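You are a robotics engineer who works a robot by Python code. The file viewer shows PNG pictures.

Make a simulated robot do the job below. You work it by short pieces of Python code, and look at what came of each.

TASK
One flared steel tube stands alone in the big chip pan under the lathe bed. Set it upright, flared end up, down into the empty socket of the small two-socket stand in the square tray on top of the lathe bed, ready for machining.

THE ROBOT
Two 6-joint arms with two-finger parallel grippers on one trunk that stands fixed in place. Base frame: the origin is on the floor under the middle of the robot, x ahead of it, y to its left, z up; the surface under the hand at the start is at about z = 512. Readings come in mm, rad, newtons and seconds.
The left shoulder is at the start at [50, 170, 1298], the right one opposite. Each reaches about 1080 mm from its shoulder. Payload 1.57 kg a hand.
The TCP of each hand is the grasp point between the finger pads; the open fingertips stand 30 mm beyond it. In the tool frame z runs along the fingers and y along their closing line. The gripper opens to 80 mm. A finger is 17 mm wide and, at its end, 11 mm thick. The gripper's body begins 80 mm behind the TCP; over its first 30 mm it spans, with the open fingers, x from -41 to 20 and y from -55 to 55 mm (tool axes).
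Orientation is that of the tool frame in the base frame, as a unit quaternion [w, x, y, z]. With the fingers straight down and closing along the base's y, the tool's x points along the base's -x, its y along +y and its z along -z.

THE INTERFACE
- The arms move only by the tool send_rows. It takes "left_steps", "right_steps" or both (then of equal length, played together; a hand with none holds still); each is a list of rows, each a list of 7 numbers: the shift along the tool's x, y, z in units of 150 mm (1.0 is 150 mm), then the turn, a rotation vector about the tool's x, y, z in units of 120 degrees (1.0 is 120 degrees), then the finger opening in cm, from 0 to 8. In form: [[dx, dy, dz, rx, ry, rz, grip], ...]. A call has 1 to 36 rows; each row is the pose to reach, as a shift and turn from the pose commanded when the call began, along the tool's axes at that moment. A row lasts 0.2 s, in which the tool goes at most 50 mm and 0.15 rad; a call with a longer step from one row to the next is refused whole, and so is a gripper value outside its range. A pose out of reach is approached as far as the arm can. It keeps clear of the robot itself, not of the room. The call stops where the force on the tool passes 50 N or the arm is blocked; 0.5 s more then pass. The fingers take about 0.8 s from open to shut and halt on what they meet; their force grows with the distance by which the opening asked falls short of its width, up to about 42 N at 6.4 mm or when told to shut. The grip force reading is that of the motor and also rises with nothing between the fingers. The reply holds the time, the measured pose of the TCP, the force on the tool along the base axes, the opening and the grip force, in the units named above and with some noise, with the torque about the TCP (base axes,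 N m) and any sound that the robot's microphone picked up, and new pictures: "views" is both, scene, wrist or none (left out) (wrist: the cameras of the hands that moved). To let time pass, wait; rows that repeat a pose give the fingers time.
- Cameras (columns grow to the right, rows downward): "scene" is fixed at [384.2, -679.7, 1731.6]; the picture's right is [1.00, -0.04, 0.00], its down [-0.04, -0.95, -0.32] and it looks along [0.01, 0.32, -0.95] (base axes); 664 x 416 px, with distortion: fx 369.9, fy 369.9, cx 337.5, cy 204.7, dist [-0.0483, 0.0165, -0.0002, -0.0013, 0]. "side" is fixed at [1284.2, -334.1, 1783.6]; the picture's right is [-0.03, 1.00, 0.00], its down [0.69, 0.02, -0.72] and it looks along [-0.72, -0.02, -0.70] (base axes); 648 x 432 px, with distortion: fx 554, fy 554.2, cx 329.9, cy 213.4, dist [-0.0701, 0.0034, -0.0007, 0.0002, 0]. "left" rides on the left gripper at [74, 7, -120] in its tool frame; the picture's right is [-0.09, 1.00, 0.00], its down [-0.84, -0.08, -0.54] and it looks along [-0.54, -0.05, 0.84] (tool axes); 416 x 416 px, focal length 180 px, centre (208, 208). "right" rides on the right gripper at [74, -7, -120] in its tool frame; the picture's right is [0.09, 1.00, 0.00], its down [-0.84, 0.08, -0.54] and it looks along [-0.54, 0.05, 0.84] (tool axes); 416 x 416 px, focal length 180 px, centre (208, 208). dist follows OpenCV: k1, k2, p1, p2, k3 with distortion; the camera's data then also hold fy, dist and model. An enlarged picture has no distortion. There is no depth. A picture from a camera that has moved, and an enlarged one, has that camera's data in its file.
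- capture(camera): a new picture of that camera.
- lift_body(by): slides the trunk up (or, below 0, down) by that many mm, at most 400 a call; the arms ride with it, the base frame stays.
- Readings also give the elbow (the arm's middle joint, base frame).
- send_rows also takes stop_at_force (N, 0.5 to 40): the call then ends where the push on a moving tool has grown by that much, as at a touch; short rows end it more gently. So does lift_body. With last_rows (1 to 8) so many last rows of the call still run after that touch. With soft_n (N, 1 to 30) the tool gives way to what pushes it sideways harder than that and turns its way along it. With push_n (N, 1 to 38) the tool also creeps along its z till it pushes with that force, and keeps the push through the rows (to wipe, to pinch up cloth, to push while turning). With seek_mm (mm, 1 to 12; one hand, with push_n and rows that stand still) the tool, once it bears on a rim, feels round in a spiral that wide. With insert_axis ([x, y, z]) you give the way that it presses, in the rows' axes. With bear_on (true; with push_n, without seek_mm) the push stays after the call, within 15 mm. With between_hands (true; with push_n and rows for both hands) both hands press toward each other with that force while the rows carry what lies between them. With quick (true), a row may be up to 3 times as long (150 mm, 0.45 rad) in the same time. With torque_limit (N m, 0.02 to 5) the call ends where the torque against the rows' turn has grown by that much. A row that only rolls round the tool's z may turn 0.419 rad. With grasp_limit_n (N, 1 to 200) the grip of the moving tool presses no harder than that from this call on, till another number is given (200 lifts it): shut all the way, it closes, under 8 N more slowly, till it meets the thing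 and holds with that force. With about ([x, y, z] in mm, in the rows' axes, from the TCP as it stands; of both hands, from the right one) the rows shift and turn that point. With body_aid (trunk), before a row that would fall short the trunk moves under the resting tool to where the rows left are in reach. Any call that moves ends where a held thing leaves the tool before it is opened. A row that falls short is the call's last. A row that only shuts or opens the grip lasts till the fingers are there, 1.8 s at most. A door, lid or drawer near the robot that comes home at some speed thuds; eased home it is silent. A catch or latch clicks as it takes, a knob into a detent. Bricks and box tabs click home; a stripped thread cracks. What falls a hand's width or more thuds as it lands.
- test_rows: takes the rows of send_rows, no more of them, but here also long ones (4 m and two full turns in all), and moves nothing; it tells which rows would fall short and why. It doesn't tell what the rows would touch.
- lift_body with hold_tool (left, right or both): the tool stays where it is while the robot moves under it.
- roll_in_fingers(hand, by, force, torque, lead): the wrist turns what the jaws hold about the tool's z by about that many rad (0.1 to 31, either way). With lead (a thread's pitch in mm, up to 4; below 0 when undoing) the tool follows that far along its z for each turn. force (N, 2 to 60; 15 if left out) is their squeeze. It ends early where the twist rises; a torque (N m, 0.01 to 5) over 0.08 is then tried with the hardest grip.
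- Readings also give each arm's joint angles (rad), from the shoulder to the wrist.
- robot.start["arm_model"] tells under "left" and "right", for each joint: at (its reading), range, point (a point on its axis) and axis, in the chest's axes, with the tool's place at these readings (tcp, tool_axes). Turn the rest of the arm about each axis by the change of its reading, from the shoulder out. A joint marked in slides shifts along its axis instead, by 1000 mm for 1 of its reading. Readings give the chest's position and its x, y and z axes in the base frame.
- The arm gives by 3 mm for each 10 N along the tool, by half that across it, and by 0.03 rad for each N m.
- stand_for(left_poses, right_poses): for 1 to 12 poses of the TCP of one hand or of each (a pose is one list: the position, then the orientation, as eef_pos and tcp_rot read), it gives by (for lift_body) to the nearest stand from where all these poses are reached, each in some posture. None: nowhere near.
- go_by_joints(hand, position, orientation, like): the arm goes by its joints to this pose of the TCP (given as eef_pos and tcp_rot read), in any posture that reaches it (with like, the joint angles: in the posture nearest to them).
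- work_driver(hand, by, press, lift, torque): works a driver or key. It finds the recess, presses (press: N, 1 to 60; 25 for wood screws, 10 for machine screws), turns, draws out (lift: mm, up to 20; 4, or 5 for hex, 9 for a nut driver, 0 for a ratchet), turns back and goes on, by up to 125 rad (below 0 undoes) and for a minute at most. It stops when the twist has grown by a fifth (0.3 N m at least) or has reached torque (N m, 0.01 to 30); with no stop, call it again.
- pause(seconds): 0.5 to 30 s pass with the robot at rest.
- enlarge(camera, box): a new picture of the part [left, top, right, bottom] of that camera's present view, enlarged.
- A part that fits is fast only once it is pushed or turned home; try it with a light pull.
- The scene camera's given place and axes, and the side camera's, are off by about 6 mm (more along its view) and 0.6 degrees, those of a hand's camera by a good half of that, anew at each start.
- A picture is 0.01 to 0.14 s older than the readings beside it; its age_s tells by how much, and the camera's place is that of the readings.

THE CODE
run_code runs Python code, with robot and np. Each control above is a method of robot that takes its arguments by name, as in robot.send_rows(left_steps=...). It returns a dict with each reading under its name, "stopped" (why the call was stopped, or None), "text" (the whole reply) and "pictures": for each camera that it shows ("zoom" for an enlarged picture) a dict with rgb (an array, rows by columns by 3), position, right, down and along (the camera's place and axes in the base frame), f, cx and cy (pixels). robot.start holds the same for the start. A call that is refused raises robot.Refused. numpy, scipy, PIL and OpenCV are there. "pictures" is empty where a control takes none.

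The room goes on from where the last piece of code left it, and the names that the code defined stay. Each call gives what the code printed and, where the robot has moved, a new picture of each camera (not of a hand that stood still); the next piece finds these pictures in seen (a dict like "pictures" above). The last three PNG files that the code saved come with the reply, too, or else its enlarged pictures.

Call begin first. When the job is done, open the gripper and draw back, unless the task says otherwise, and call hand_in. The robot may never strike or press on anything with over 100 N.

Request:
begin()

```text
The code runs in /workdir/runs/start0.
t: 0.0
left_eef_pos: [630.4, -99.0, 1076.3]
left_tcp_rot: [0.0, 0.0, 1.0, 0.001]
left_wrist_force: [0.6, -0.2, 0.0]
left_moment: [-0.02, 0.04, 0.0]
left_finger_gap: 79.9
left_grip_force: 0.0
left_joint angles: [-0.436, 0.0, 0.11, 0.127, 0.0, -1.571, 0.436]
left_elbow: [537.9, -55.5, 1298.0]
right_eef_pos: [413.9, -539.4, 1075.3]
right_tcp_rot: [-0.001, 0.0, 1.0, -0.001]
right_wrist_force: [1.1, -0.2, 0.3]
right_moment: [0.03, -0.02, 0.0]
right_finger_gap: 80.0
right_grip_force: 0.0
right_joint angles: [0.796, 0.0, 0.075, 0.042, 0.0, -1.571, -0.796]
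right_elbow: [341.0, -465.7, 1298.0]
trunk travel left (down, up): [-803.0, 167.0]
chest position: [0.9, -1.0, 1297.2]
chest axes: [[1.0, 0.0002, -0.001], [-0.0002, 1.0, 0.001], [0.001, -0.001, 1.0]]
at 0 s; pictures: scene, right, left, side
```

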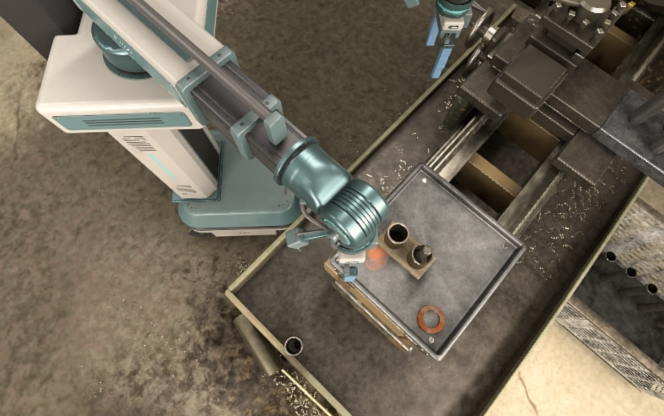

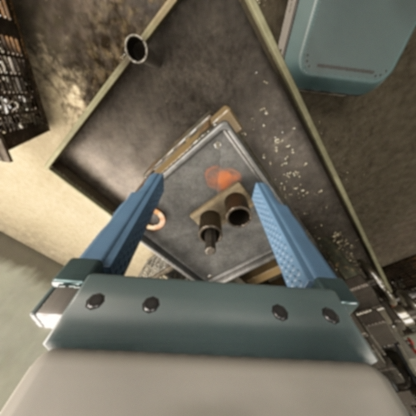

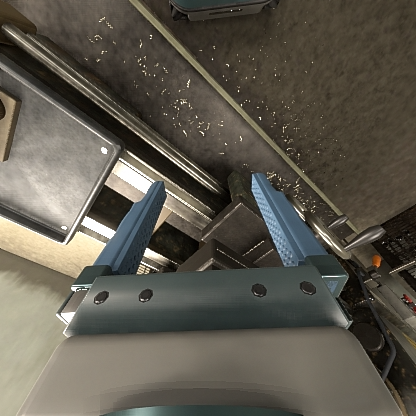

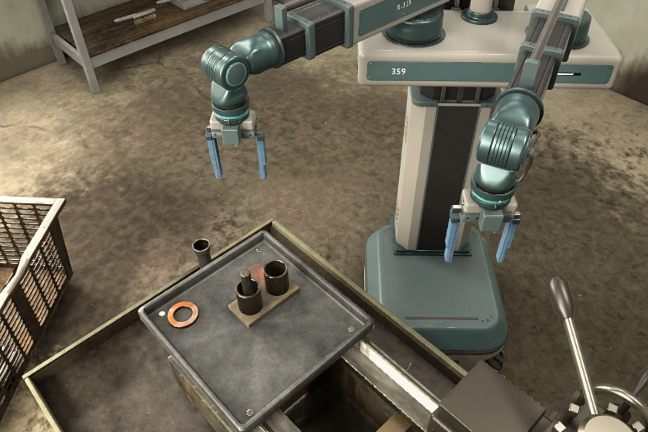

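```python
import json
print(robot.start.keys())
print(json.dumps(robot.start["arm_model"], default=lambda o: np.array(o).tolist()))
for k,v in robot.start['pictures'].items():
    print(k,{a:(b if a!='rgb' else b.shape) for a,b in v.items()})
a=robot.enlarge(camera='scene',box=[253,306,333,386])
b=robot.enlarge(camera='side',box=[160,210,320,340])
c=robot.enlarge(camera='scene',box=[350,195,460,305])
print({k:(v if k!='rgb' else v.shape) for k,v in a['pictures']['zoom'].items()})
```

```text
dict_keys(['stopped', 'text', 't', 'left_eef_pos', 'left_tcp_rot', 'left_wrist_force', 'left_moment', 'left_finger_gap', 'left_grip_force', 'left_joint angles', 'left_elbow', 'right_eef_pos', 'right_tcp_rot', 'right_wrist_force', 'right_moment', 'right_finger_gap', 'right_grip_force', 'right_joint angles', 'right_elbow', 'trunk travel left (down, up)', 'chest position', 'chest axes', 'pictures', 'arm_model'])
{"left": {"at": [-0.43563, 0.0, 0.10978, 0.12828, 0.0, -1.5708, 0.43581], "range": [[-1.8675, 1.8675], [0.0, 0.0], [0.0, 0.24435], [0.0, 0.24435], [-2.86234, 2.86234], [-2.00713, 2.00713], [-3.00197, 3.00197]], "point": [[48.8, 171.2, -109.4], [48.7, 171.3, 0.6], [402.1, 6.7, 1.1], [536.5, -55.8, 1.3], [536.5, -55.8, 1.3], [627.1, -98.0, 1.5], [627.2, -98.1, -63.5]], "axis": [[-0.001, 0.001, 1.0], [0.0, 0.0, 0.0], [0.9066, -0.422, 0.0013], [0.9066, -0.422, 0.0013], [-0.9066, 0.422, -0.0013], [-0.422, -0.9066, 0.0004], [-0.001, 0.0009, 1.0]], "slides": [false, false, true, true, false, false, false], "tcp": [627.4, -98.2, -218.5], "tool_axes": [[-1.0, -0.0002, -0.001], [-0.0002, 1.0, -0.0009], [0.001, -0.0009, -1.0]]}, "right": {"at": [0.79552, 0.00017, 0.07453, 0.04276, -0.0007, -1.57027, -0.79552], "range": [[-1.8675, 1.8675], [0.0, 0.0], [0.0, 0.24435], [0.0, 0.24435], [-2.86234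, 2.86234], [-2.00713, 2.00713], [-3.00197, 3.00197]], "point": [[48.8, -168.8, -109.1], [48.7, -168.7, 0.9], [296.9, -422.0, 1.4], [340.8, -466.8, 1.5], [340.8, -466.8, 1.5], [410.8, -538.3, 1.7], [410.8, -538.4, -63.3]], "axis": [[0.001, -0.001, -1.0], [0.0, 0.0, 0.0], [0.6999, -0.7143, 0.0014], [0.6999, -0.7143, 0.0014], [0.6999, -0.7143, 0.0014], [-0.7143, -0.6999, 0.0007], [0.0008, -0.0019, -1.0]], "slides": [false, false, true, true, false, false, false], "tcp": [411.0, -538.7, -218.3], "tool_axes": [[-1.0, 0.0001, -0.0008], [0.0001, 1.0, -0.0019], [0.0008, -0.0019, -1.0]]}}
scene {'position': array([ 384.2, -679.7, 1731.6]), 'right': array([ 0.9993, -0.0384,  0.    ]), 'down': array([-0.0363, -0.9458, -0.3227]), 'along': array([ 0.0124,  0.3224, -0.9465]), 'f': 369.9, 'cx': 337.5, 'cy': 204.7, 'fy': 369.9, 'dist': array([-0.0483,  0.0165, -0.0002, -0.0013,  0.    ]), 'model': 'radial', 'age_s': 0.118, 'rgb': (416, 664, 3)}
right {'position': array([ 342.5, -546.9, 1197.4]), 'right': array([-9.320e-02,  9.956e-01, -6.000e-04]), 'down': array([0.8366, 0.0787, 0.542 ]), 'along': array([ 0.5397,  0.0501, -0.8403]), 'f': 180.2, 'cx': 208.0, 'cy': 208.0, 'age_s': 0.125, 'rgb': (416, 416, 3)}
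left {'position': array([ 555.6,  -92.6, 1197.7]), 'right': array([9.020e-02, 9.959e-01, 7.000e-04]), 'down': array([ 0.8373, -0.0763,  0.5414]), 'along': array([ 0.5393, -0.0482, -0.8407]), 'f': 180.2, 'cx': 208.0, 'cy': 208.0, 'age_s': 0.123, 'rgb': (416, 416, 3)}
side {'position': array([1284.2, -334.1, 1783.6]), 'right': array([-0.0282,  0.9996,  0.    ]), 'down': array([ 0.695 ,  0.0196, -0.7188]), 'along': array([-0.7185, -0.0203, -0.6953]), 'f': 554.0, 'cx': 329.9, 'cy': 213.4, 'fy': 554.2, 'dist': array([-0.0701,  0.0034, -0.0007,  0.0002,  0.    ]), 'model': 'radial', 'age_s': 0.107, 'rgb': (432, 648, 3)}
{'position': array([ 384.2, -679.7, 1731.6]), 'right': array([ 0.9993, -0.0384,  0.    ]), 'down': array([-0.0363, -0.9458, -0.3227]), 'along': array([ 0.0124,  0.3224, -0.9465]), 'f': 1872.6, 'cx': 559.4, 'cy': -514.8, 'age_s': 0.118, 'rgb': (415, 664, 3)}
at 0 s; pictures: 002_zoom.png, 003_zoom.png, 004_zoom.png
```

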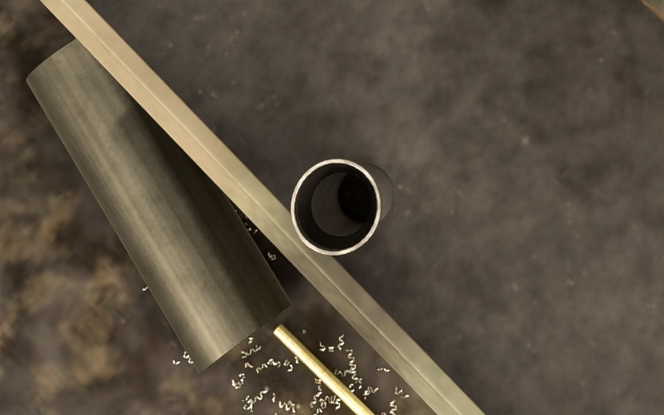

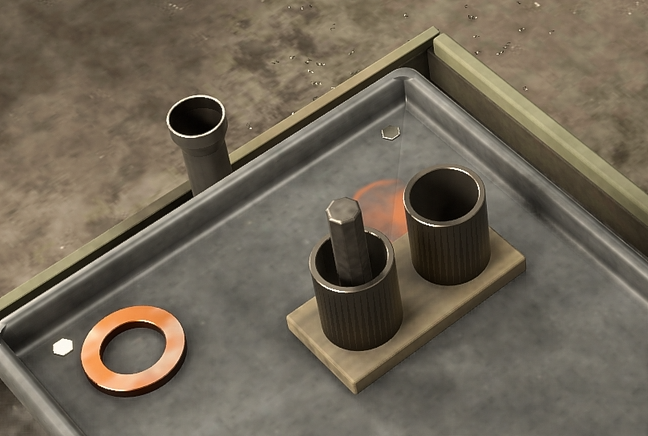

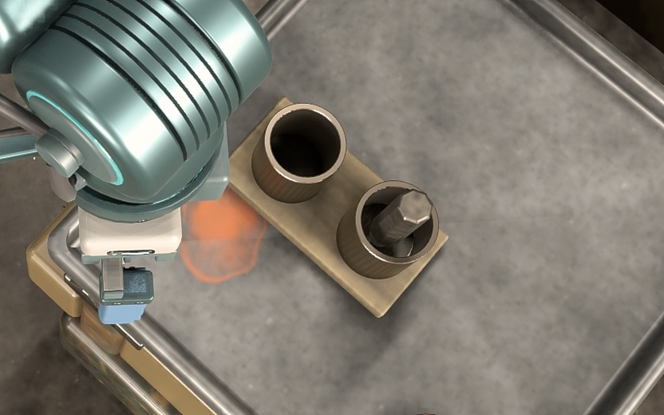

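```python
import cv2
from PIL import Image
from scipy.spatial.transform import Rotation as Rot
def ray(p,u,v):
    x=(u-p['cx'])/p['f']; y=(v-p['cy'])/p.get('fy',p['f'])
    if 'dist' in p:
        K=np.array([[p['f'],0,p['cx']],[0,p['fy'],p['cy']],[0,0,1]])
        x,y=cv2.undistortPoints(np.array([[[u,v]]],float),K,np.array(p['dist'])).ravel()
    d=np.array(p['right'])*x+np.array(p['down'])*y+np.array(p['along'])
    return np.array(p['position'],float),d/np.linalg.norm(d)
def tri(*rays):
    A=np.zeros((3,3));B=np.zeros(3)
    for o,d in rays:
        M=np.eye(3)-np.outer(d,d);A+=M;B+=M@o
    X=np.linalg.solve(A,B)
    return X,[round(float(np.linalg.norm(np.cross(X-o,d))),1) for o,d in rays]
def onz(p,u,v,z):
    o,d=ray(p,u,v);return o+d*(z-o[2])/d[2]
def proj(p,X):
    q=np.array(X)-p['position']
    x=q@p['right']/(q@p['along']);y=q@p['down']/(q@p['along'])
    if 'dist' in p:
        k1,k2,p1,p2,k3=p['dist'];r2=x*x+y*y
        s=1+k1*r2+k2*r2*r2
        x,y=x*s+2*p1*x*y+p2*(r2+2*x*x),y*s+p1*(r2+2*y*y)+2*p2*x*y
    return np.array([p['cx']+p['f']*x,p['cy']+p.get('fy',p['f'])*y])
np.set_printoptions(precision=2,suppress=True)
A=a['pictures']['zoom'];B=b['pictures']['zoom'];C=c['pictures']['zoom']
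S=robot.start['pictures']
print('tube',tri(ray(A,336,207),ray(B,196,116),ray(S['right'],135,48)))
print('tube',tri(ray(A,336,207),ray(B,196,116)))
print('sock',tri(ray(C,305,143),ray(B,445,193),ray(S['right'],238,216)))
print('sock',tri(ray(C,305,143),ray(B,445,193)))
print('hex',tri(ray(C,414,207),ray(B,343,209)))
print('plate corner',tri(ray(C,381,316),ray(B,287,318)))
print('ring',tri(ray(S['scene'],431,319),ray(B,133,349)))
print('pan corner',tri(ray(S['scene'],226,292),ray(B,436,29)))
d=robot.enlarge(camera='right',box=[100,15,180,95])
e=robot.enlarge(camera='right',box=[180,170,270,260])
```

```text
tube (array([ 270.51, -715.71,  672.72]), [5.8, 0.9, 6.3])
tube (array([ 264.09, -717.18,  666.54]), [0.1, 0.1])
sock (array([ 538.44, -469.59,  903.5 ]), [6.2, 2.6, 5.1])
sock (array([ 534.02, -469.66,  894.79]), [0.6, 0.6])
hex (array([ 585.82, -521.83,  939.7 ]), [0.2, 0.2])
plate corner (array([ 584.45, -569.83,  828.61]), [0.3, 0.3])
ring (array([ 606.49, -664.26,  822.53]), [0.1, 0.1])
pan corner (array([  37.59, -551.85,  547.88]), [1.3, 1.3])
at 0 s; pictures: 005_zoom.png, 006_zoom.png
```

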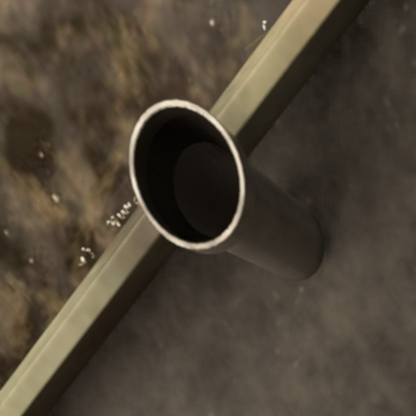

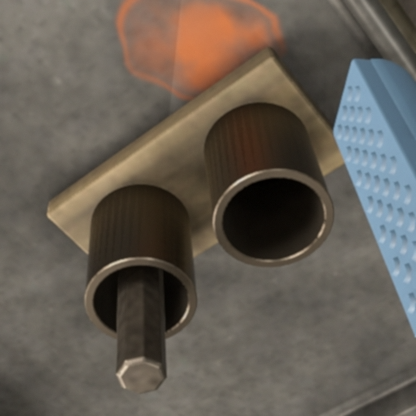

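```python
def q2R(q): return Rot.from_quat([q[1],q[2],q[3],q[0]])
def R2q(R):
    q=R.as_quat();return [q[3],q[0],q[1],q[2]]
Rdown=q2R([0,0,1,0])
def Ryaw(deg): return Rot.from_euler('z',deg,degrees=True)*Rdown
last=robot.start
def show(r,h=None):
    print('t',r['t'],'stopped',r['stopped'])
    for s in ([h] if h else ['left','right']):
        if s+'_eef_pos' in r:
            R=q2R(r[s+'_tcp_rot'])
            print(s,'pos',r[s+'_eef_pos'],'zyx',(R*Rdown.inv()).as_euler('zyx',degrees=True),'F',r[s+'_wrist_force'],'M',r[s+'_moment'],'gap',r[s+'_finger_gap'],'gf',r[s+'_grip_force'],'j',r[s+'_joint angles'])
    print('trunk',r.get('trunk travel left (down, up)'),r.get('chest position'))
def mkrows(h,P,R=None,grip=8,step=30,astep=0.1,nmin=1):
    p0=np.array(last[h+'_eef_pos']);R0=q2R(last[h+'_tcp_rot'])
    d=R0.inv().apply(np.array(P,float)-p0)
    rv=np.zeros(3) if R is None else (R0.inv()*R).as_rotvec()
    n=int(max(nmin,np.ceil(np.linalg.norm(d)/step),np.ceil(np.linalg.norm(rv)/astep)))
    return [list(d*k/n/150)+list(rv*k/n/np.radians(120))+[grip] for k in range(1,n+1)]
def move(h,P,R=None,grip=8,step=30,astep=0.1,nmin=1,**kw):
    global last
    rows=mkrows(h,P,R,grip,step,astep,nmin)
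    r=robot.send_rows(**{h+'_steps':rows},**kw);last=r;show(r,h);return r
def lift(by,**kw):
    global last
    r=robot.lift_body(by=by,**kw);last=r;show(r);return r
print(robot.test_rows(left_steps=mkrows('left',[470,60,1076],Ryaw(10)))['text'])
r=move('left',[470,60,1076],Ryaw(10))
print(r['text'])
r=move('left',[450,330,1076],Ryaw(45))
```

```text
every row is in reach
t 2.9 stopped None
left pos [467.7, 59.2, 1076.6] zyx [ 9.76 -0.03 -0.34] F [0.0, -0.9, -0.3] M [0.01, 0.0, -0.01] gap 79.9 gf 0.1 j [-0.258, 0.0, 0.007, 0.024, 0.003, -1.569, 0.431]
trunk [-803.0, 167.0] [0.6, -0.6, 1297.2]
t: 2.9
left_eef_pos: [467.7, 59.2, 1076.6]
left_tcp_rot: [0.0, -0.085, 0.996, -0.003]
left_wrist_force: [0.0, -0.9, -0.3]
left_moment: [0.01, 0.0, -0.01]
left_finger_gap: 79.9
left_grip_force: 0.1
left_joint angles: [-0.258, 0.0, 0.007, 0.024, 0.003, -1.569, 0.431]
left_elbow: [368.0, 86.6, 1299.5]
right_eef_pos: [413.7, -539.1, 1075.6]
right_tcp_rot: [-0.001, 0.0, 1.0, -0.001]
right_wrist_force: [-0.6, -0.5, -0.5]
right_moment: [-0.01, 0.03, -0.02]
right_finger_gap: 80.0
right_grip_force: 0.1
right_joint angles: [0.796, 0.0, 0.075, 0.044, 0.0, -1.573, -0.796]
right_elbow: [341.2, -467.8, 1295.9]
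left joints allow a turn about the tool's z of: [3.316, -2.443]
trunk travel left (down, up): [-803.0, 167.0]
chest position: [0.6, -0.6, 1297.2]
chest axes: [[1.0, 0.0, -0.0008], [0.0, 1.0, 0.0007], [0.0008, -0.0007, 1.0]]
t 5.4 stopped None
left pos [448.3, 329.8, 1076.4] zyx [45.28  0.24  0.27] F [0.4, -0.6, 0.0] M [0.02, 0.03, -0.04] gap 79.9 gf 0.2 j [0.379, 0.0, 0.012, 0.017, -0.005, -1.573, 0.412]
trunk [-803.0, 167.0] [1.7, 0.1, 1297.8]
at 5 s; pictures: scene, left, side
```

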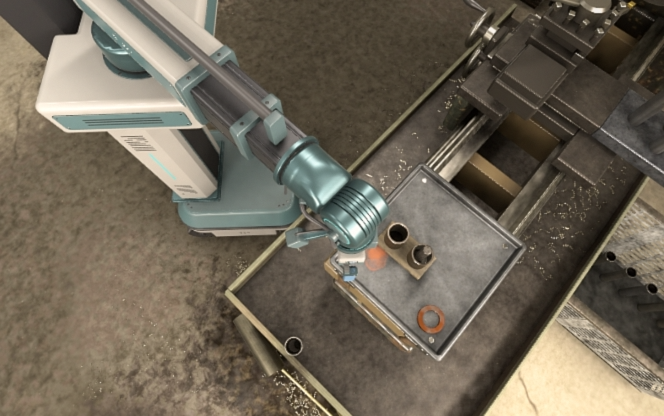

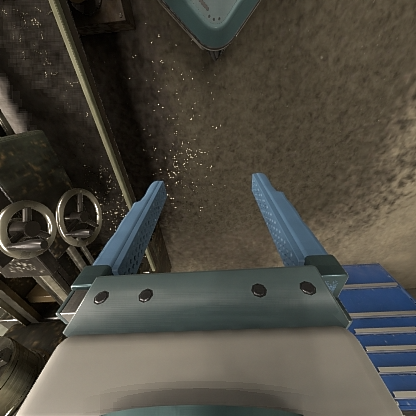

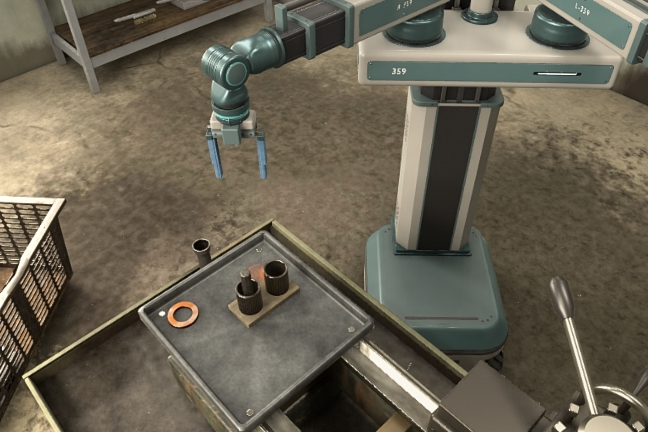

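```python
print('tray corner',tri(ray(C,50,235),ray(B,402,68)))
def zoom_at(cam,X,half):
    p=robot.capture(camera=cam)['pictures'][cam]
    u,v=proj(p,X);u=int(round(u));v=int(round(v))
    H,W=p['rgb'].shape[:2]
    u=min(max(u,half),W-half);v=min(max(v,half),H-half)
    r=robot.enlarge(camera=cam,box=[u-half,v-half,u+half,v+half])
    z=dict(r['pictures']['zoom']);z['tcp']=np.array(last['right_eef_pos']);z['R']=q2R(last['right_tcp_rot'])
    return z
SV=[]
for yaw in [0,-90,-180]:
    move('right',[534,-470,1076],Ryaw(yaw if yaw>-180 else -179))
    SV.append(zoom_at('right',[534,-470,895],35))
```

```text
tray corner (array([ 374.33, -515.69,  844.41]), [3.6, 3.6])
t 6.8 stopped None
right pos [533.0, -468.7, 1075.6] zyx [ 0.    0.23 -0.23] F [0.0, 0.2, -0.9] M [0.03, 0.0, 0.0] gap 80.0 gf 0.1 j [0.553, 0.0, 0.099, 0.068, -0.003, -1.573, -0.553]
trunk [-803.0, 167.0] [1.9, 0.3, 1297.8]
t 10.4 stopped None
right pos [534.2, -473.7, 1076.4] zyx [-90.08  -0.16   0.16] F [0.6, 0.4, -0.1] M [-0.01, 0.0, 0.0] gap 80.0 gf 0.0 j [0.562, 0.0, 0.099, 0.072, 0.005, -1.569, 1.009]
trunk [-803.0, 167.0] [1.9, 0.3, 1297.8]
t 14.0 stopped None
right pos [533.9, -468.0, 1076.7] zyx [-178.74   -0.34    0.  ] F [1.0, 0.7, -0.5] M [0.01, -0.05, -0.03] gap 80.0 gf 0.0 j [0.555, 0.0, 0.096, 0.07, 0.005, -1.567, 2.564]
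trunk [-803.0, 167.0] [1.8, 0.3, 1297.8]
at 14 s; pictures: scene, right, side, 013_zoom.png, 016_zoom.png, 019_zoom.png
```

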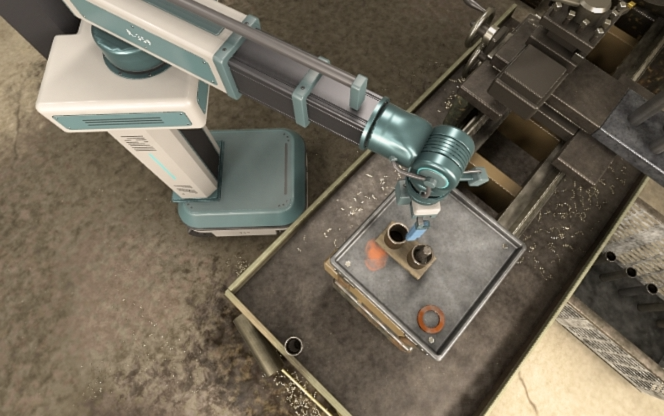

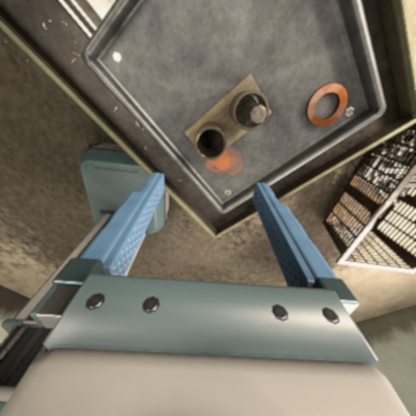

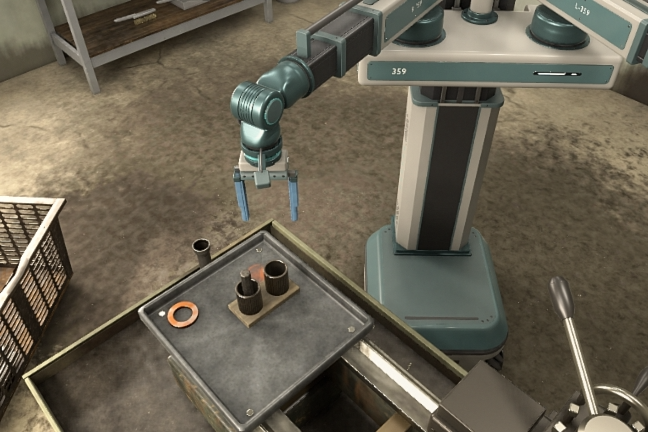

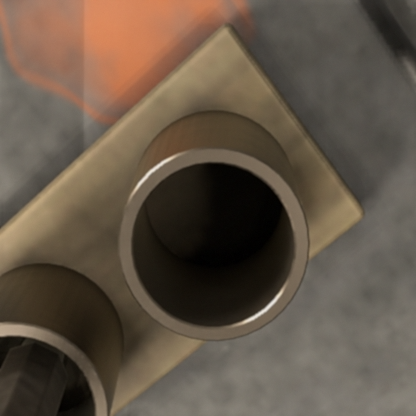

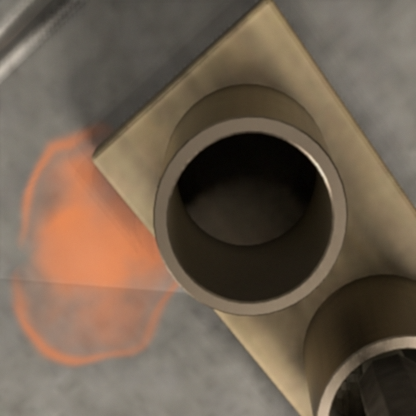

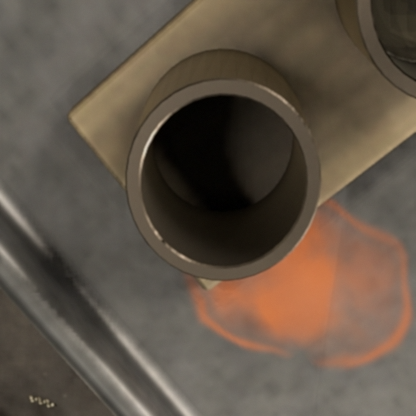

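```python
from scipy.ndimage import map_coordinates, gaussian_filter
from scipy.optimize import least_squares
def edgepts(p,c,r0,r1,sign=1,n=72):
    g=gaussian_filter(p['rgb'].astype(float).mean(2),1.0)
    g=np.log(g+15)
    out=[]
    for t in np.linspace(0,2*np.pi,n,endpoint=False):
        rr=np.arange(r0,r1,0.25)
        pr=map_coordinates(g,[c[1]+rr*np.sin(t),c[0]+rr*np.cos(t)],order=1)
        dd=np.gradient(pr)*sign;i=np.argmax(dd)
        out.append([c[0]+rr[i]*np.cos(t),c[1]+rr[i]*np.sin(t)])
    return np.array(out)
def circ(p,pts,z):
    X=np.array([onz(p,u,v,z)[:2] for u,v in pts])
    m=X.mean(0)
    f=lambda x:np.linalg.norm(X-x[:2],axis=1)-x[2]
    s=least_squares(f,[m[0],m[1],20],loss='soft_l1',f_scale=0.2)
    return s.x,np.median(abs(s.fun))
SP=[edgepts(p,c,72,92) for p,c in zip(SV,[(214,244),(250,216),(223,180)])]
for z in [885,890,895,900,905]:
    print(z,[ (circ(p,pts,z)[0],round(circ(p,pts,z)[1],2)) for p,pts in zip(SV,SP)])
for p in SV: print(p['position'],p['f'])
move('right',[420,-580,1076],Ryaw(-120))
move('right',[265,-717,1076],Ryaw(-68))
```

```text
885 [(array([ 547.24, -468.23,   23.22]), np.float64(0.09)), (array([ 545.93, -475.66,   23.27]), np.float64(0.15)), (array([ 538.53, -474.47,   23.31]), np.float64(0.11))]
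890 [(array([ 545.89, -468.36,   22.85]), np.float64(0.09)), (array([ 545.67, -474.46,   22.9 ]), np.float64(0.15)), (array([ 539.66, -474.28,   22.93]), np.float64(0.11))]
895 [(array([ 544.54, -468.5 ,   22.47]), np.float64(0.09)), (array([ 545.41, -473.25,   22.53]), np.float64(0.14)), (array([ 540.8 , -474.08,   22.56]), np.float64(0.11))]
900 [(array([ 543.19, -468.64,   22.1 ]), np.float64(0.09)), (array([ 545.14, -472.05,   22.15]), np.float64(0.14)), (array([ 541.93, -473.88,   22.19]), np.float64(0.11))]
905 [(array([ 541.83, -468.78,   21.73]), np.float64(0.09)), (array([ 544.88, -470.85,   21.78]), np.float64(0.14)), (array([ 543.06, -473.69,   21.82]), np.float64(0.11))]
[ 462.8 -476.9 1197.2] 1071.0
[ 529.5 -400.4 1197.7] 1071.0
[ 609.4 -462.2 1198.2] 1071.0
t 16.8 stopped None
right pos [418.7, -581.6, 1077.2] zyx [-120.15   -0.04    0.16] F [0.4, -0.4, -0.1] M [-0.02, 0.01, 0.0] gap 80.0 gf 0.1 j [0.841, 0.0, 0.089, 0.063, 0.003, -1.573, 1.257]
trunk [-803.0, 167.0] [1.7, 0.1, 1297.8]
t 19.4 stopped None
right pos [264.1, -715.8, 1077.1] zyx [-67.82   0.38  -0.16] F [0.4, 0.5, 0.0] M [0.01, 0.02, 0.03] gap 80.0 gf 0.1 j [1.194, 0.0, 0.105, 0.08, -0.007, -1.571, -0.01]
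trunk [-803.0, 167.0] [1.6, -0.0, 1297.8]
at 19 s; pictures: scene, right, side
```

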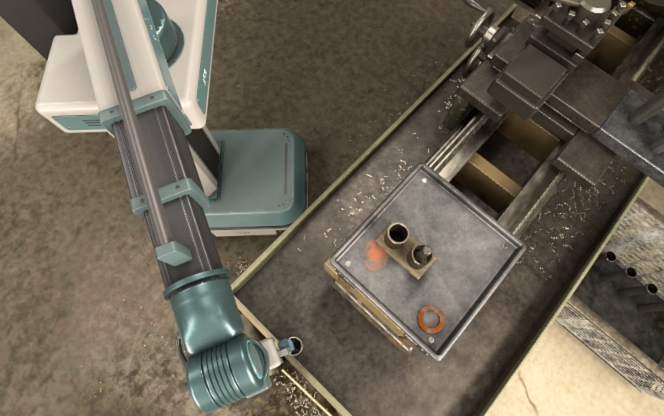

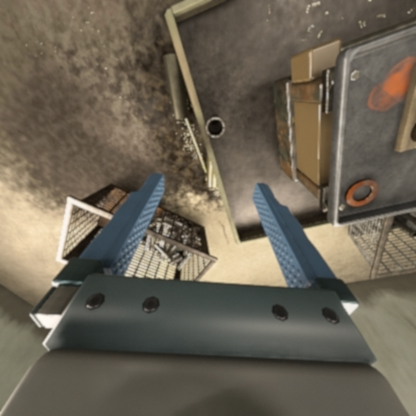

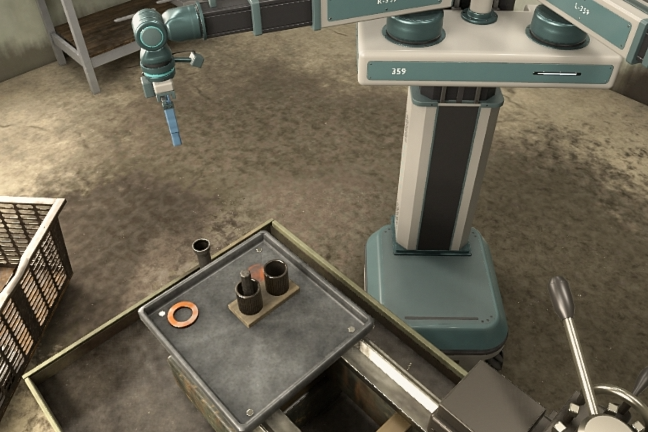

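```python
lift(-300)
TV=[zoom_at('right',[267,-717,670],35)]
```

```text
t 23.2 stopped None
left pos [448.2, 329.7, 776.1] zyx [45.18  0.18  0.42] F [-0.2, -0.9, 0.4] M [-0.01, 0.0, 0.0] gap 79.9 gf 0.2 j [0.379, 0.0, 0.012, 0.017, -0.007, -1.573, 0.41]
right pos [263.6, -715.3, 776.6] zyx [-67.98   0.29   0.19] F [-0.3, 0.4, 0.2] M [-0.02, 0.02, 0.0] gap 80.0 gf 0.2 j [1.196, 0.0, 0.105, 0.08, -0.003, -1.573, -0.009]
trunk [-503.0, 467.0] [0.3, 0.9, 997.4]
at 23 s; pictures: scene, right, left, side, 026_zoom.png
```

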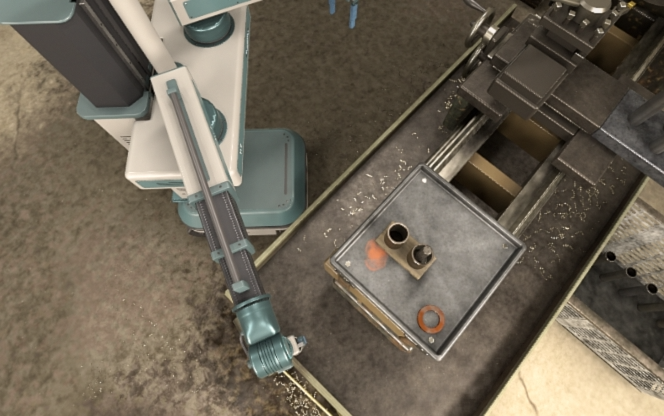

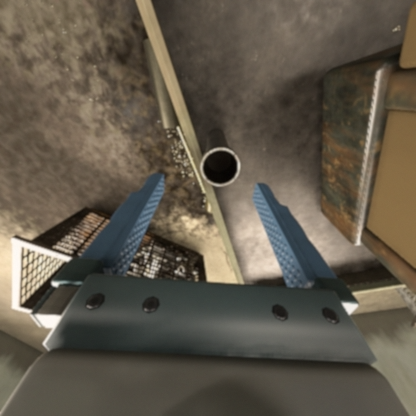

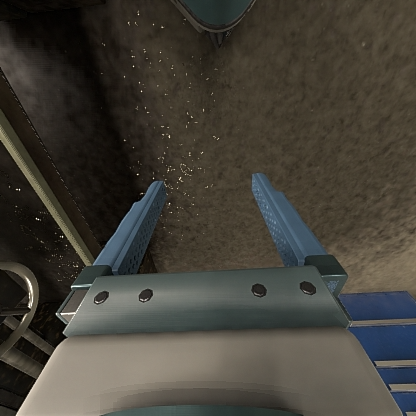

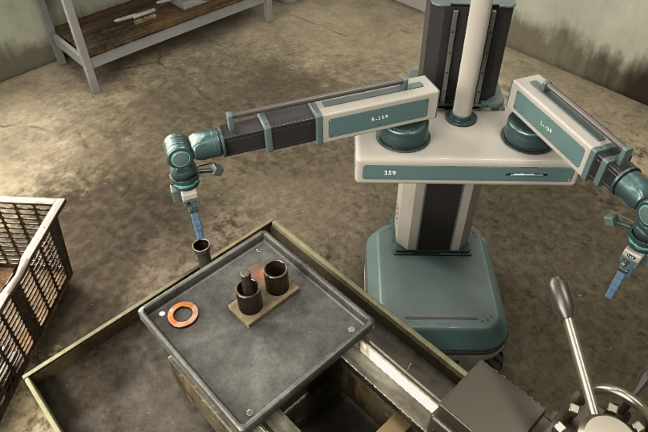

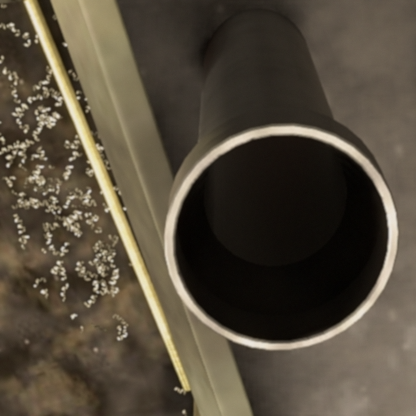

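```python
move('right',[273,-719,776],Ryaw(22))
TV.append(zoom_at('right',[275,-719,672],35))
move('right',[273,-719,776],Ryaw(-68))
TV.append(zoom_at('right',[275,-719,672],35))
move('right',[273,-719,776],Ryaw(-158))
TV.append(zoom_at('right',[275,-719,672],35))
```

```text
t 26.9 stopped None
right pos [273.0, -717.9, 776.4] zyx [21.79 -0.36 -0.05] F [0.2, 0.5, -0.6] M [-0.01, -0.02, 0.01] gap 80.0 gf 0.2 j [1.185, 0.0, 0.106, 0.084, 0.005, -1.569, -1.567]
trunk [-503.0, 467.0] [0.3, 0.9, 997.4]
t 30.6 stopped None
right pos [273.1, -720.2, 776.0] zyx [-67.98   0.38  -0.16] F [0.5, 0.8, -0.2] M [0.04, 0.02, -0.02] gap 80.0 gf 0.0 j [1.182, 0.0, 0.106, 0.086, -0.005, -1.567, 0.003]
trunk [-503.0, 467.0] [0.3, 0.9, 997.4]
t 34.2 stopped None
right pos [273.9, -718.8, 777.0] zyx [-157.74    0.02    0.11] F [0.5, 0.1, 0.8] M [-0.02, 0.0, -0.03] gap 80.0 gf 0.0 j [1.183, 0.0, 0.106, 0.087, 0.0, -1.574, 1.571]
trunk [-503.0, 467.0] [0.3, 0.9, 997.4]
at 34 s; pictures: scene, right, side, 030_zoom.png, 033_zoom.png, 036_zoom.png
```

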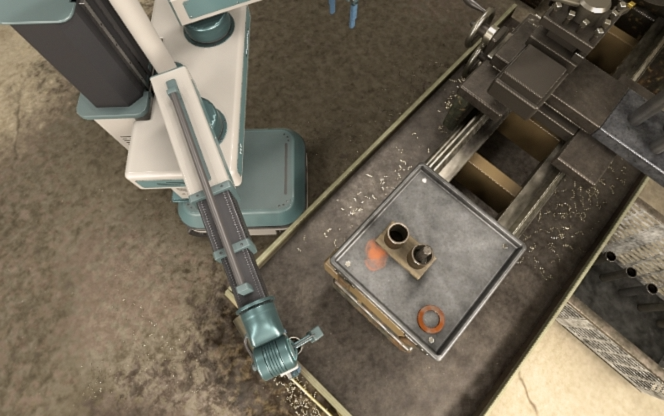

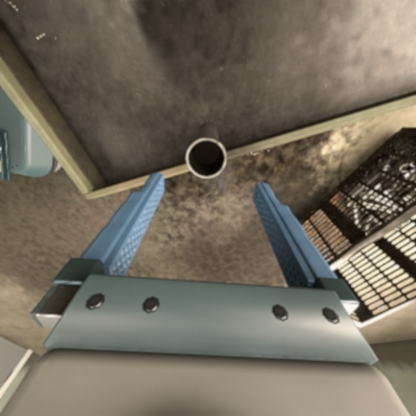

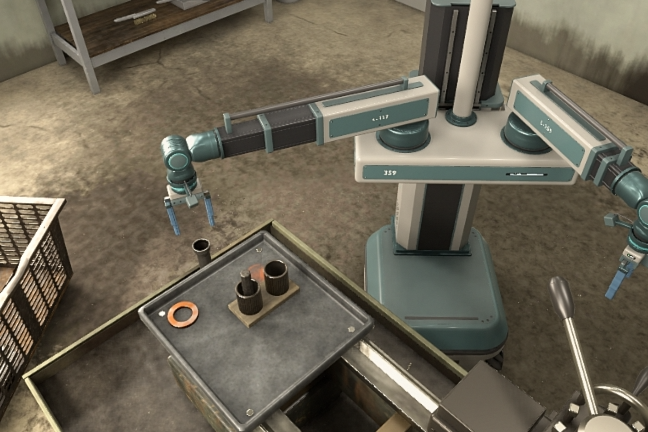

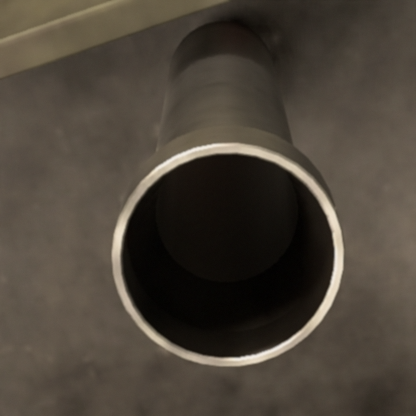

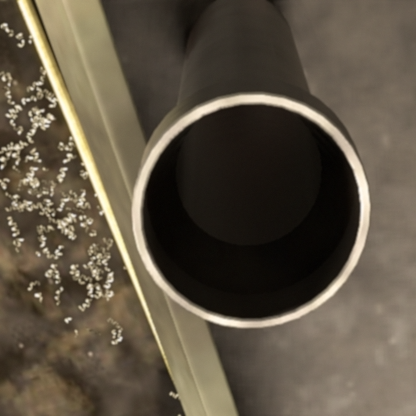

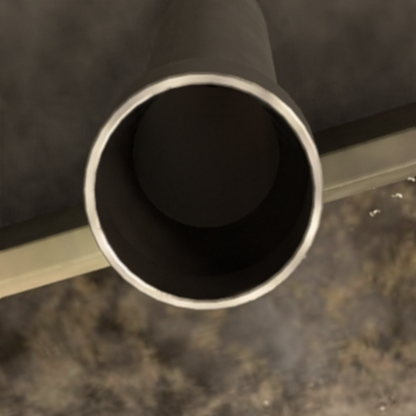

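```python
cs=[(281,237),(228,254),(251,211),(204,191)]
TI=[edgepts(p,c,92,114,1) for p,c in zip(TV,cs)]
TO=[edgepts(p,c,104,126,-1) for p,c in zip(TV,cs)]
for z in [665,670,675,680]:
    print(z,[circ(p,pts,z)[0] for p,pts in zip(TV,TI)],[round(circ(p,pts,z)[0][2],2) for p,pts in zip(TV,TO)])
for p in TV: print(p['position'])
# shank width from the side view
print(np.linalg.norm(np.array([267,-717,620])-B['position']),B['f'])
move('right',[276,-722,776],Ryaw(-68))
f=robot.enlarge(camera='side',box=[165,225,237,285])
```

```text
665 [array([ 285.74, -718.77,   23.76]), array([ 285.35, -708.3 ,   23.69]), array([ 285.41, -718.6 ,   23.73]), array([ 274.39, -718.45,   23.81])] [np.float64(26.24), np.float64(26.16), np.float64(26.17), np.float64(26.29)]
670 [array([ 284.61, -717.3 ,   23.25]), array([ 283.72, -709.28,   23.17]), array([ 284.51, -717.22,   23.21]), array([ 275.83, -717.77,   23.29])] [np.float64(25.68), np.float64(25.59), np.float64(25.61), np.float64(25.73)]
675 [array([ 283.47, -715.84,   22.73]), array([ 282.08, -710.25,   22.66]), array([ 283.62, -715.84,   22.7 ]), array([ 277.28, -717.09,   22.78])] [np.float64(25.11), np.float64(25.02), np.float64(25.04), np.float64(25.16)]
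680 [array([ 282.33, -714.37,   22.22]), array([ 280.44, -711.23,   22.14]), array([ 282.72, -714.46,   22.19]), array([ 278.73, -716.42,   22.27])] [np.float64(24.54), np.float64(24.45), np.float64(24.48), np.float64(24.59)]
[ 233.1 -650.8  896.7]
[ 210.  -753.2  895.2]
[ 243.8 -654.7  896.6]
[ 341.6 -687.   897.1]
1592.254128586263 1839.7
t 37.9 stopped None
right pos [276.5, -721.9, 775.9] zyx [-68.24   0.06  -0.09] F [0.7, 0.3, -0.6] M [-0.01, 0.01, -0.01] gap 80.0 gf 0.0 j [1.182, 0.0, 0.106, 0.089, -0.002, -1.569, 0.009]
trunk [-503.0, 467.0] [0.3, 0.9, 997.4]
at 38 s; pictures: scene, right, side, 039_zoom.png
```

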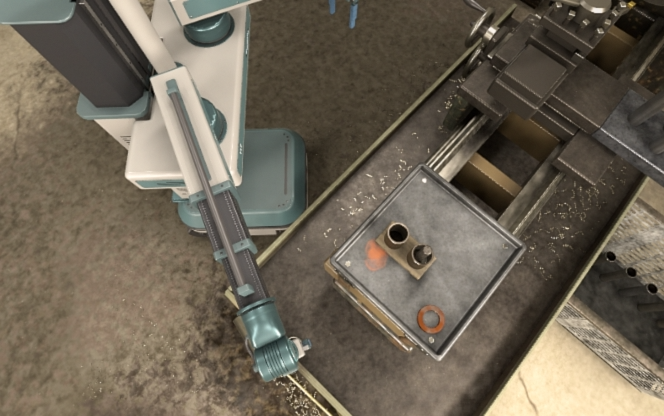

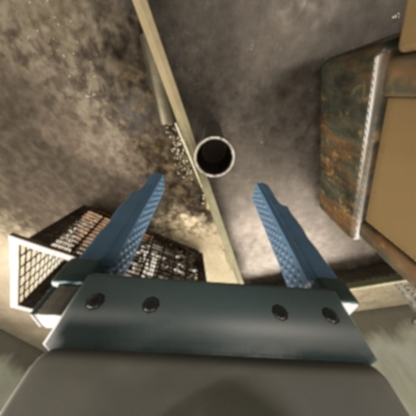

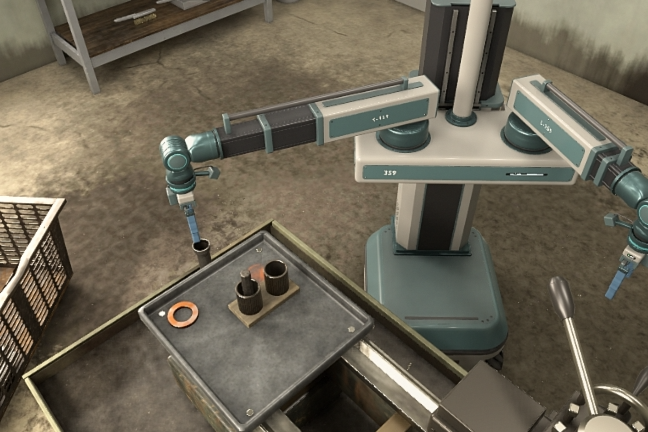

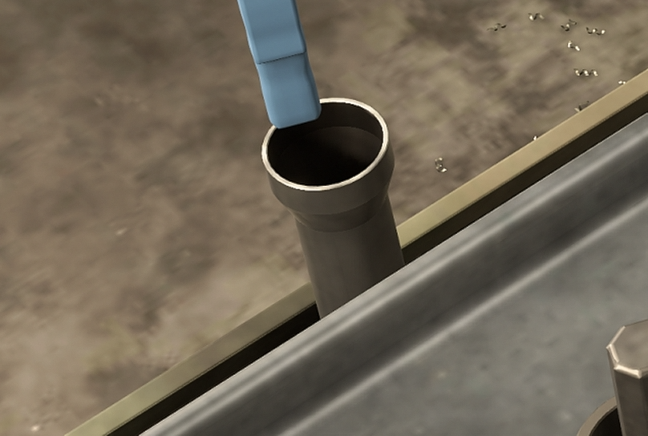

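```python
move('right',[279.7,-713.7,776],Ryaw(-45))
lift(-55,stop_at_force=8)
z1=zoom_at('right',[279.7,-713.7,677],50)
f=robot.enlarge(camera='side',box=[150,200,258,290])
```

```text
t 39.3 stopped None
right pos [279.2, -713.2, 777.0] zyx [-44.67  -0.15   0.06] F [0.3, 1.1, 0.7] M [0.01, 0.01, 0.03] gap 80.0 gf 0.0 j [1.175, 0.0, 0.103, 0.086, 0.005, -1.569, -0.393]
trunk [-503.0, 467.0] [0.3, 0.9, 997.4]
t 43.3 stopped None
left pos [448.7, 329.5, 722.7] zyx [45.18  0.18  0.42] F [0.2, 0.1, 0.5] M [0.03, -0.01, 0.05] gap 79.9 gf 0.0 j [0.377, 0.0, 0.012, 0.017, -0.007, -1.573, 0.412]
right pos [279.5, -715.1, 721.4] zyx [-44.77  -0.15   0.06] F [0.4, 0.6, 0.1] M [-0.01, -0.01, 0.0] gap 80.0 gf 0.1 j [1.175, 0.0, 0.103, 0.086, 0.005, -1.571, -0.391]
trunk [-448.0, 522.0] [1.9, -0.7, 942.1]
at 43 s; pictures: scene, right, left, side, 044_zoom.png, 045_zoom.png
```

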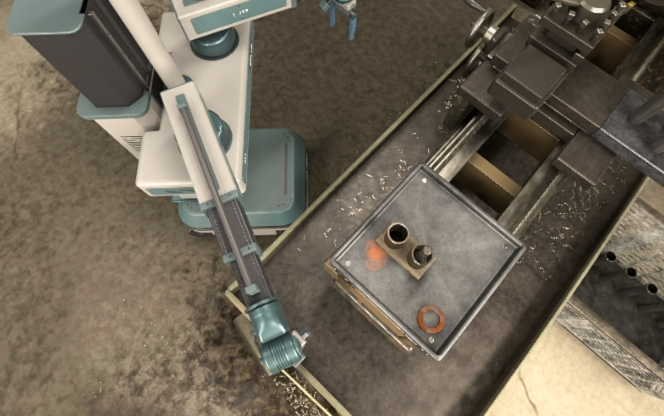

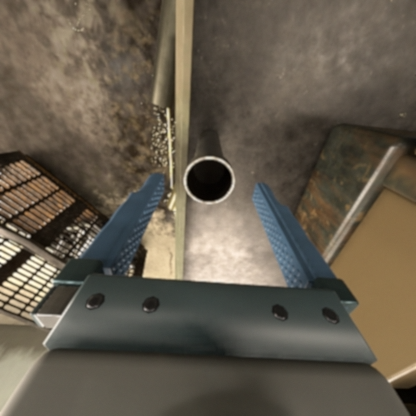

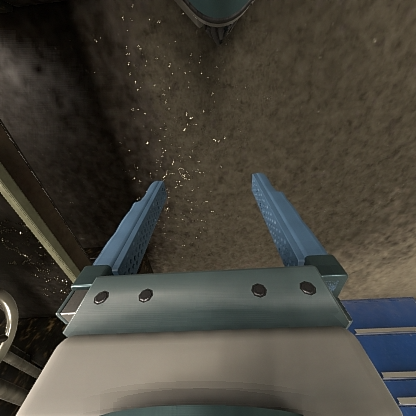

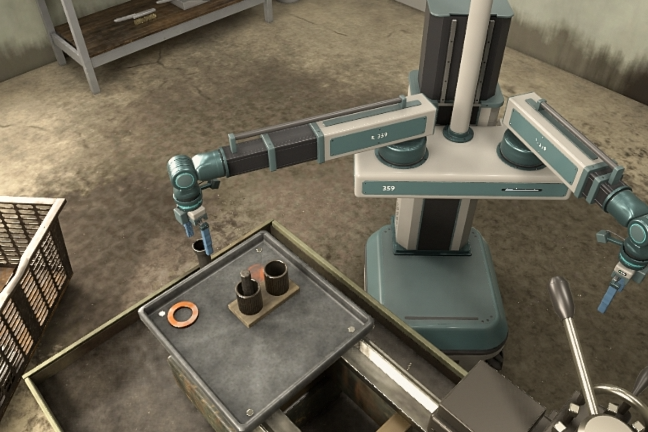

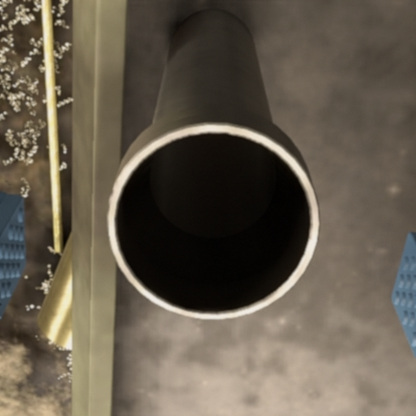

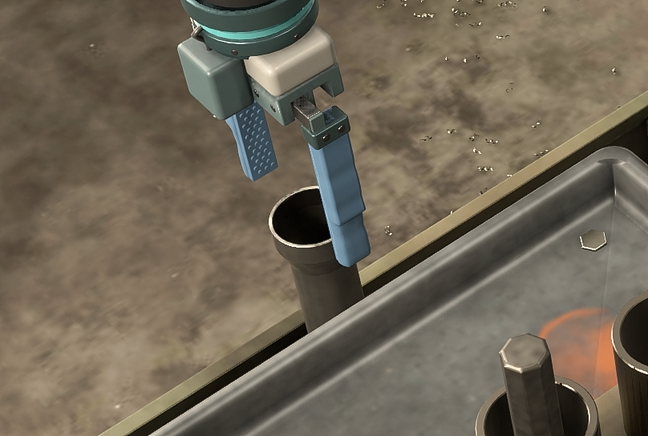

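```python
pi_=edgepts(z1,(214,221),78,102,1)
for z in [670,675,680,685]:
    print(z,circ(z1,pi_,z),circ(TV[2],TI[2],z)[0])
print(z1['position'],z1['tcp'])
```

```text
670 (array([ 286.41, -717.94,   24.  ]), np.float64(0.056502389388953134)) [ 284.51 -717.22   23.21]
675 (array([ 284.6 , -716.51,   23.3 ]), np.float64(0.05461019793369459)) [ 283.62 -715.84   22.7 ]
680 (array([ 282.79, -715.09,   22.6 ]), np.float64(0.05272739952645722)) [ 282.72 -714.46   22.19]
685 (array([ 280.98, -713.67,   21.9 ]), np.float64(0.05085450664536495)) [ 281.82 -713.08   21.68]
[ 224.2 -669.   841.8] [ 279.5 -715.1  721.4]
at 43 s; pictures: none, as the robot has not moved
```

```python
lift(-53,stop_at_force=5)
z2=zoom_at('right',[279.7,-713.7,680],65)
f=robot.enlarge(camera='side',box=[150,200,258,290])
```

```text
t 47.1 stopped None
left pos [449.6, 330.0, 668.7] zyx [45.18  0.18  0.42] F [-0.5, -0.1, 0.9] M [-0.02, -0.01, -0.01] gap 79.9 gf 0.1 j [0.377, 0.0, 0.012, 0.017, -0.007, -1.573, 0.412]
right pos [278.1, -714.8, 669.1] zyx [-44.77  -0.15   0.06] F [-1.2, -0.5, 0.5] M [0.0, -0.01, -0.02] gap 80.0 gf 0.1 j [1.175, 0.0, 0.103, 0.086, 0.003, -1.571, -0.393]
trunk [-395.0, 575.0] [0.3, -1.1, 889.9]
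at 47 s; pictures: scene, right, left, side, 049_zoom.png, 050_zoom.png
```

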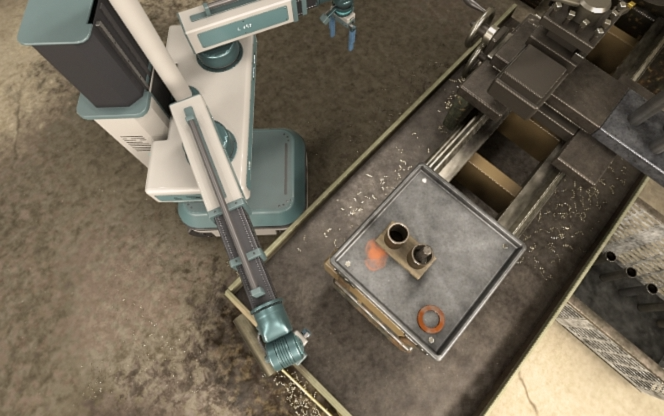

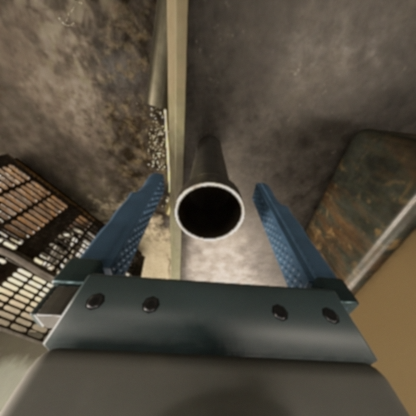

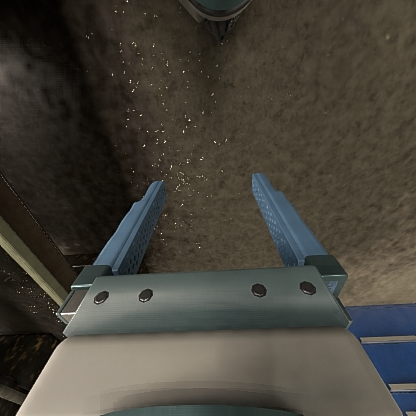

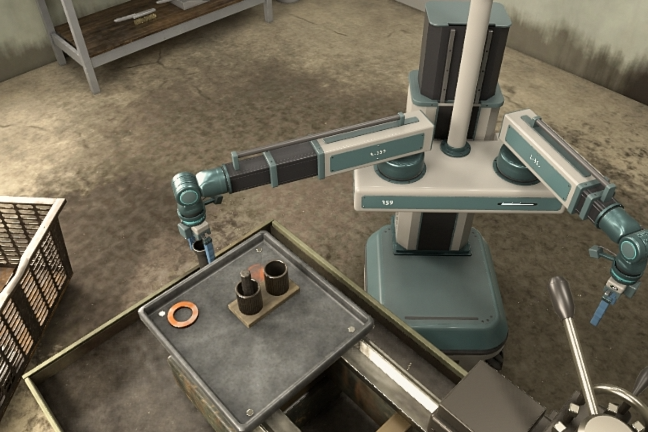

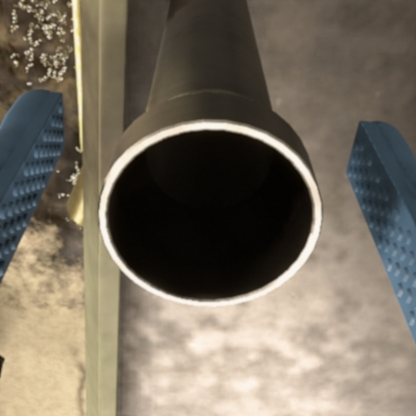

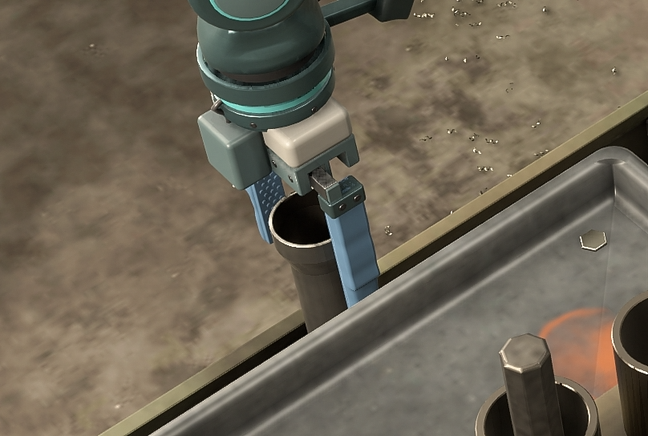

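```python
def edge_circ(p,X,r0,r1,sign=1,n=72):
    g=np.log(gaussian_filter(p['rgb'].astype(float).mean(2),1.0)+15);out=[]
    for t in np.linspace(0,2*np.pi,n,endpoint=False):
        rr=np.arange(r0,r1,0.05)
        uv=np.array([proj(p,np.array(X)+r*np.array([np.cos(t),np.sin(t),0])) for r in rr])
        pr=map_coordinates(g,[uv[:,1],uv[:,0]],order=1,mode='nearest')
        out.append(uv[np.argmax(np.gradient(pr)*sign)])
    return np.array(out)
c0=onz(z2,211,212,685)
p2=edge_circ(z2,c0,18,26,1);p2o=edge_circ(z2,c0,20,28,-1)
for z in [675,680,685,690]:
    x,_=circ(z2,p2,z)
    print(z,x,circ(z2,p2o,z)[0],circ(z1,pi_,z)[0],'tool',z2['R'].inv().apply(np.array([x[0],x[1],z])-z2['tcp']))
# fingertip inner corners in the tool frame, at 30 mm beyond the TCP
for uv in [(62,92),(361,122)]:
    print(z2['R'].inv().apply(onz(z2,*uv,z2['tcp'][2]-30)-z2['tcp']))
```

```text
675 [ 285.79 -718.04   24.44] [ 285.85 -718.03   26.98] [ 284.6  -716.51   23.3 ] tool [-7.75  3.13 -5.88]
680 [ 283.06 -715.87   23.37] [ 283.12 -715.85   25.8 ] [ 282.79 -715.09   22.6 ] tool [ -4.29   2.76 -10.89]
685 [ 280.33 -713.7    22.3 ] [ 280.38 -713.68   24.62] [ 280.98 -713.67   21.9 ] tool [ -0.83   2.39 -15.89]
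690 [ 277.59 -711.53   21.23] [ 277.64 -711.51   23.44] [ 279.17 -712.24   21.2 ] tool [  2.64   2.02 -20.9 ]
[  7.35 -38.81  29.89]
[ 5.86 45.47 30.11]
at 47 s; pictures: none, as the robot has not moved
```

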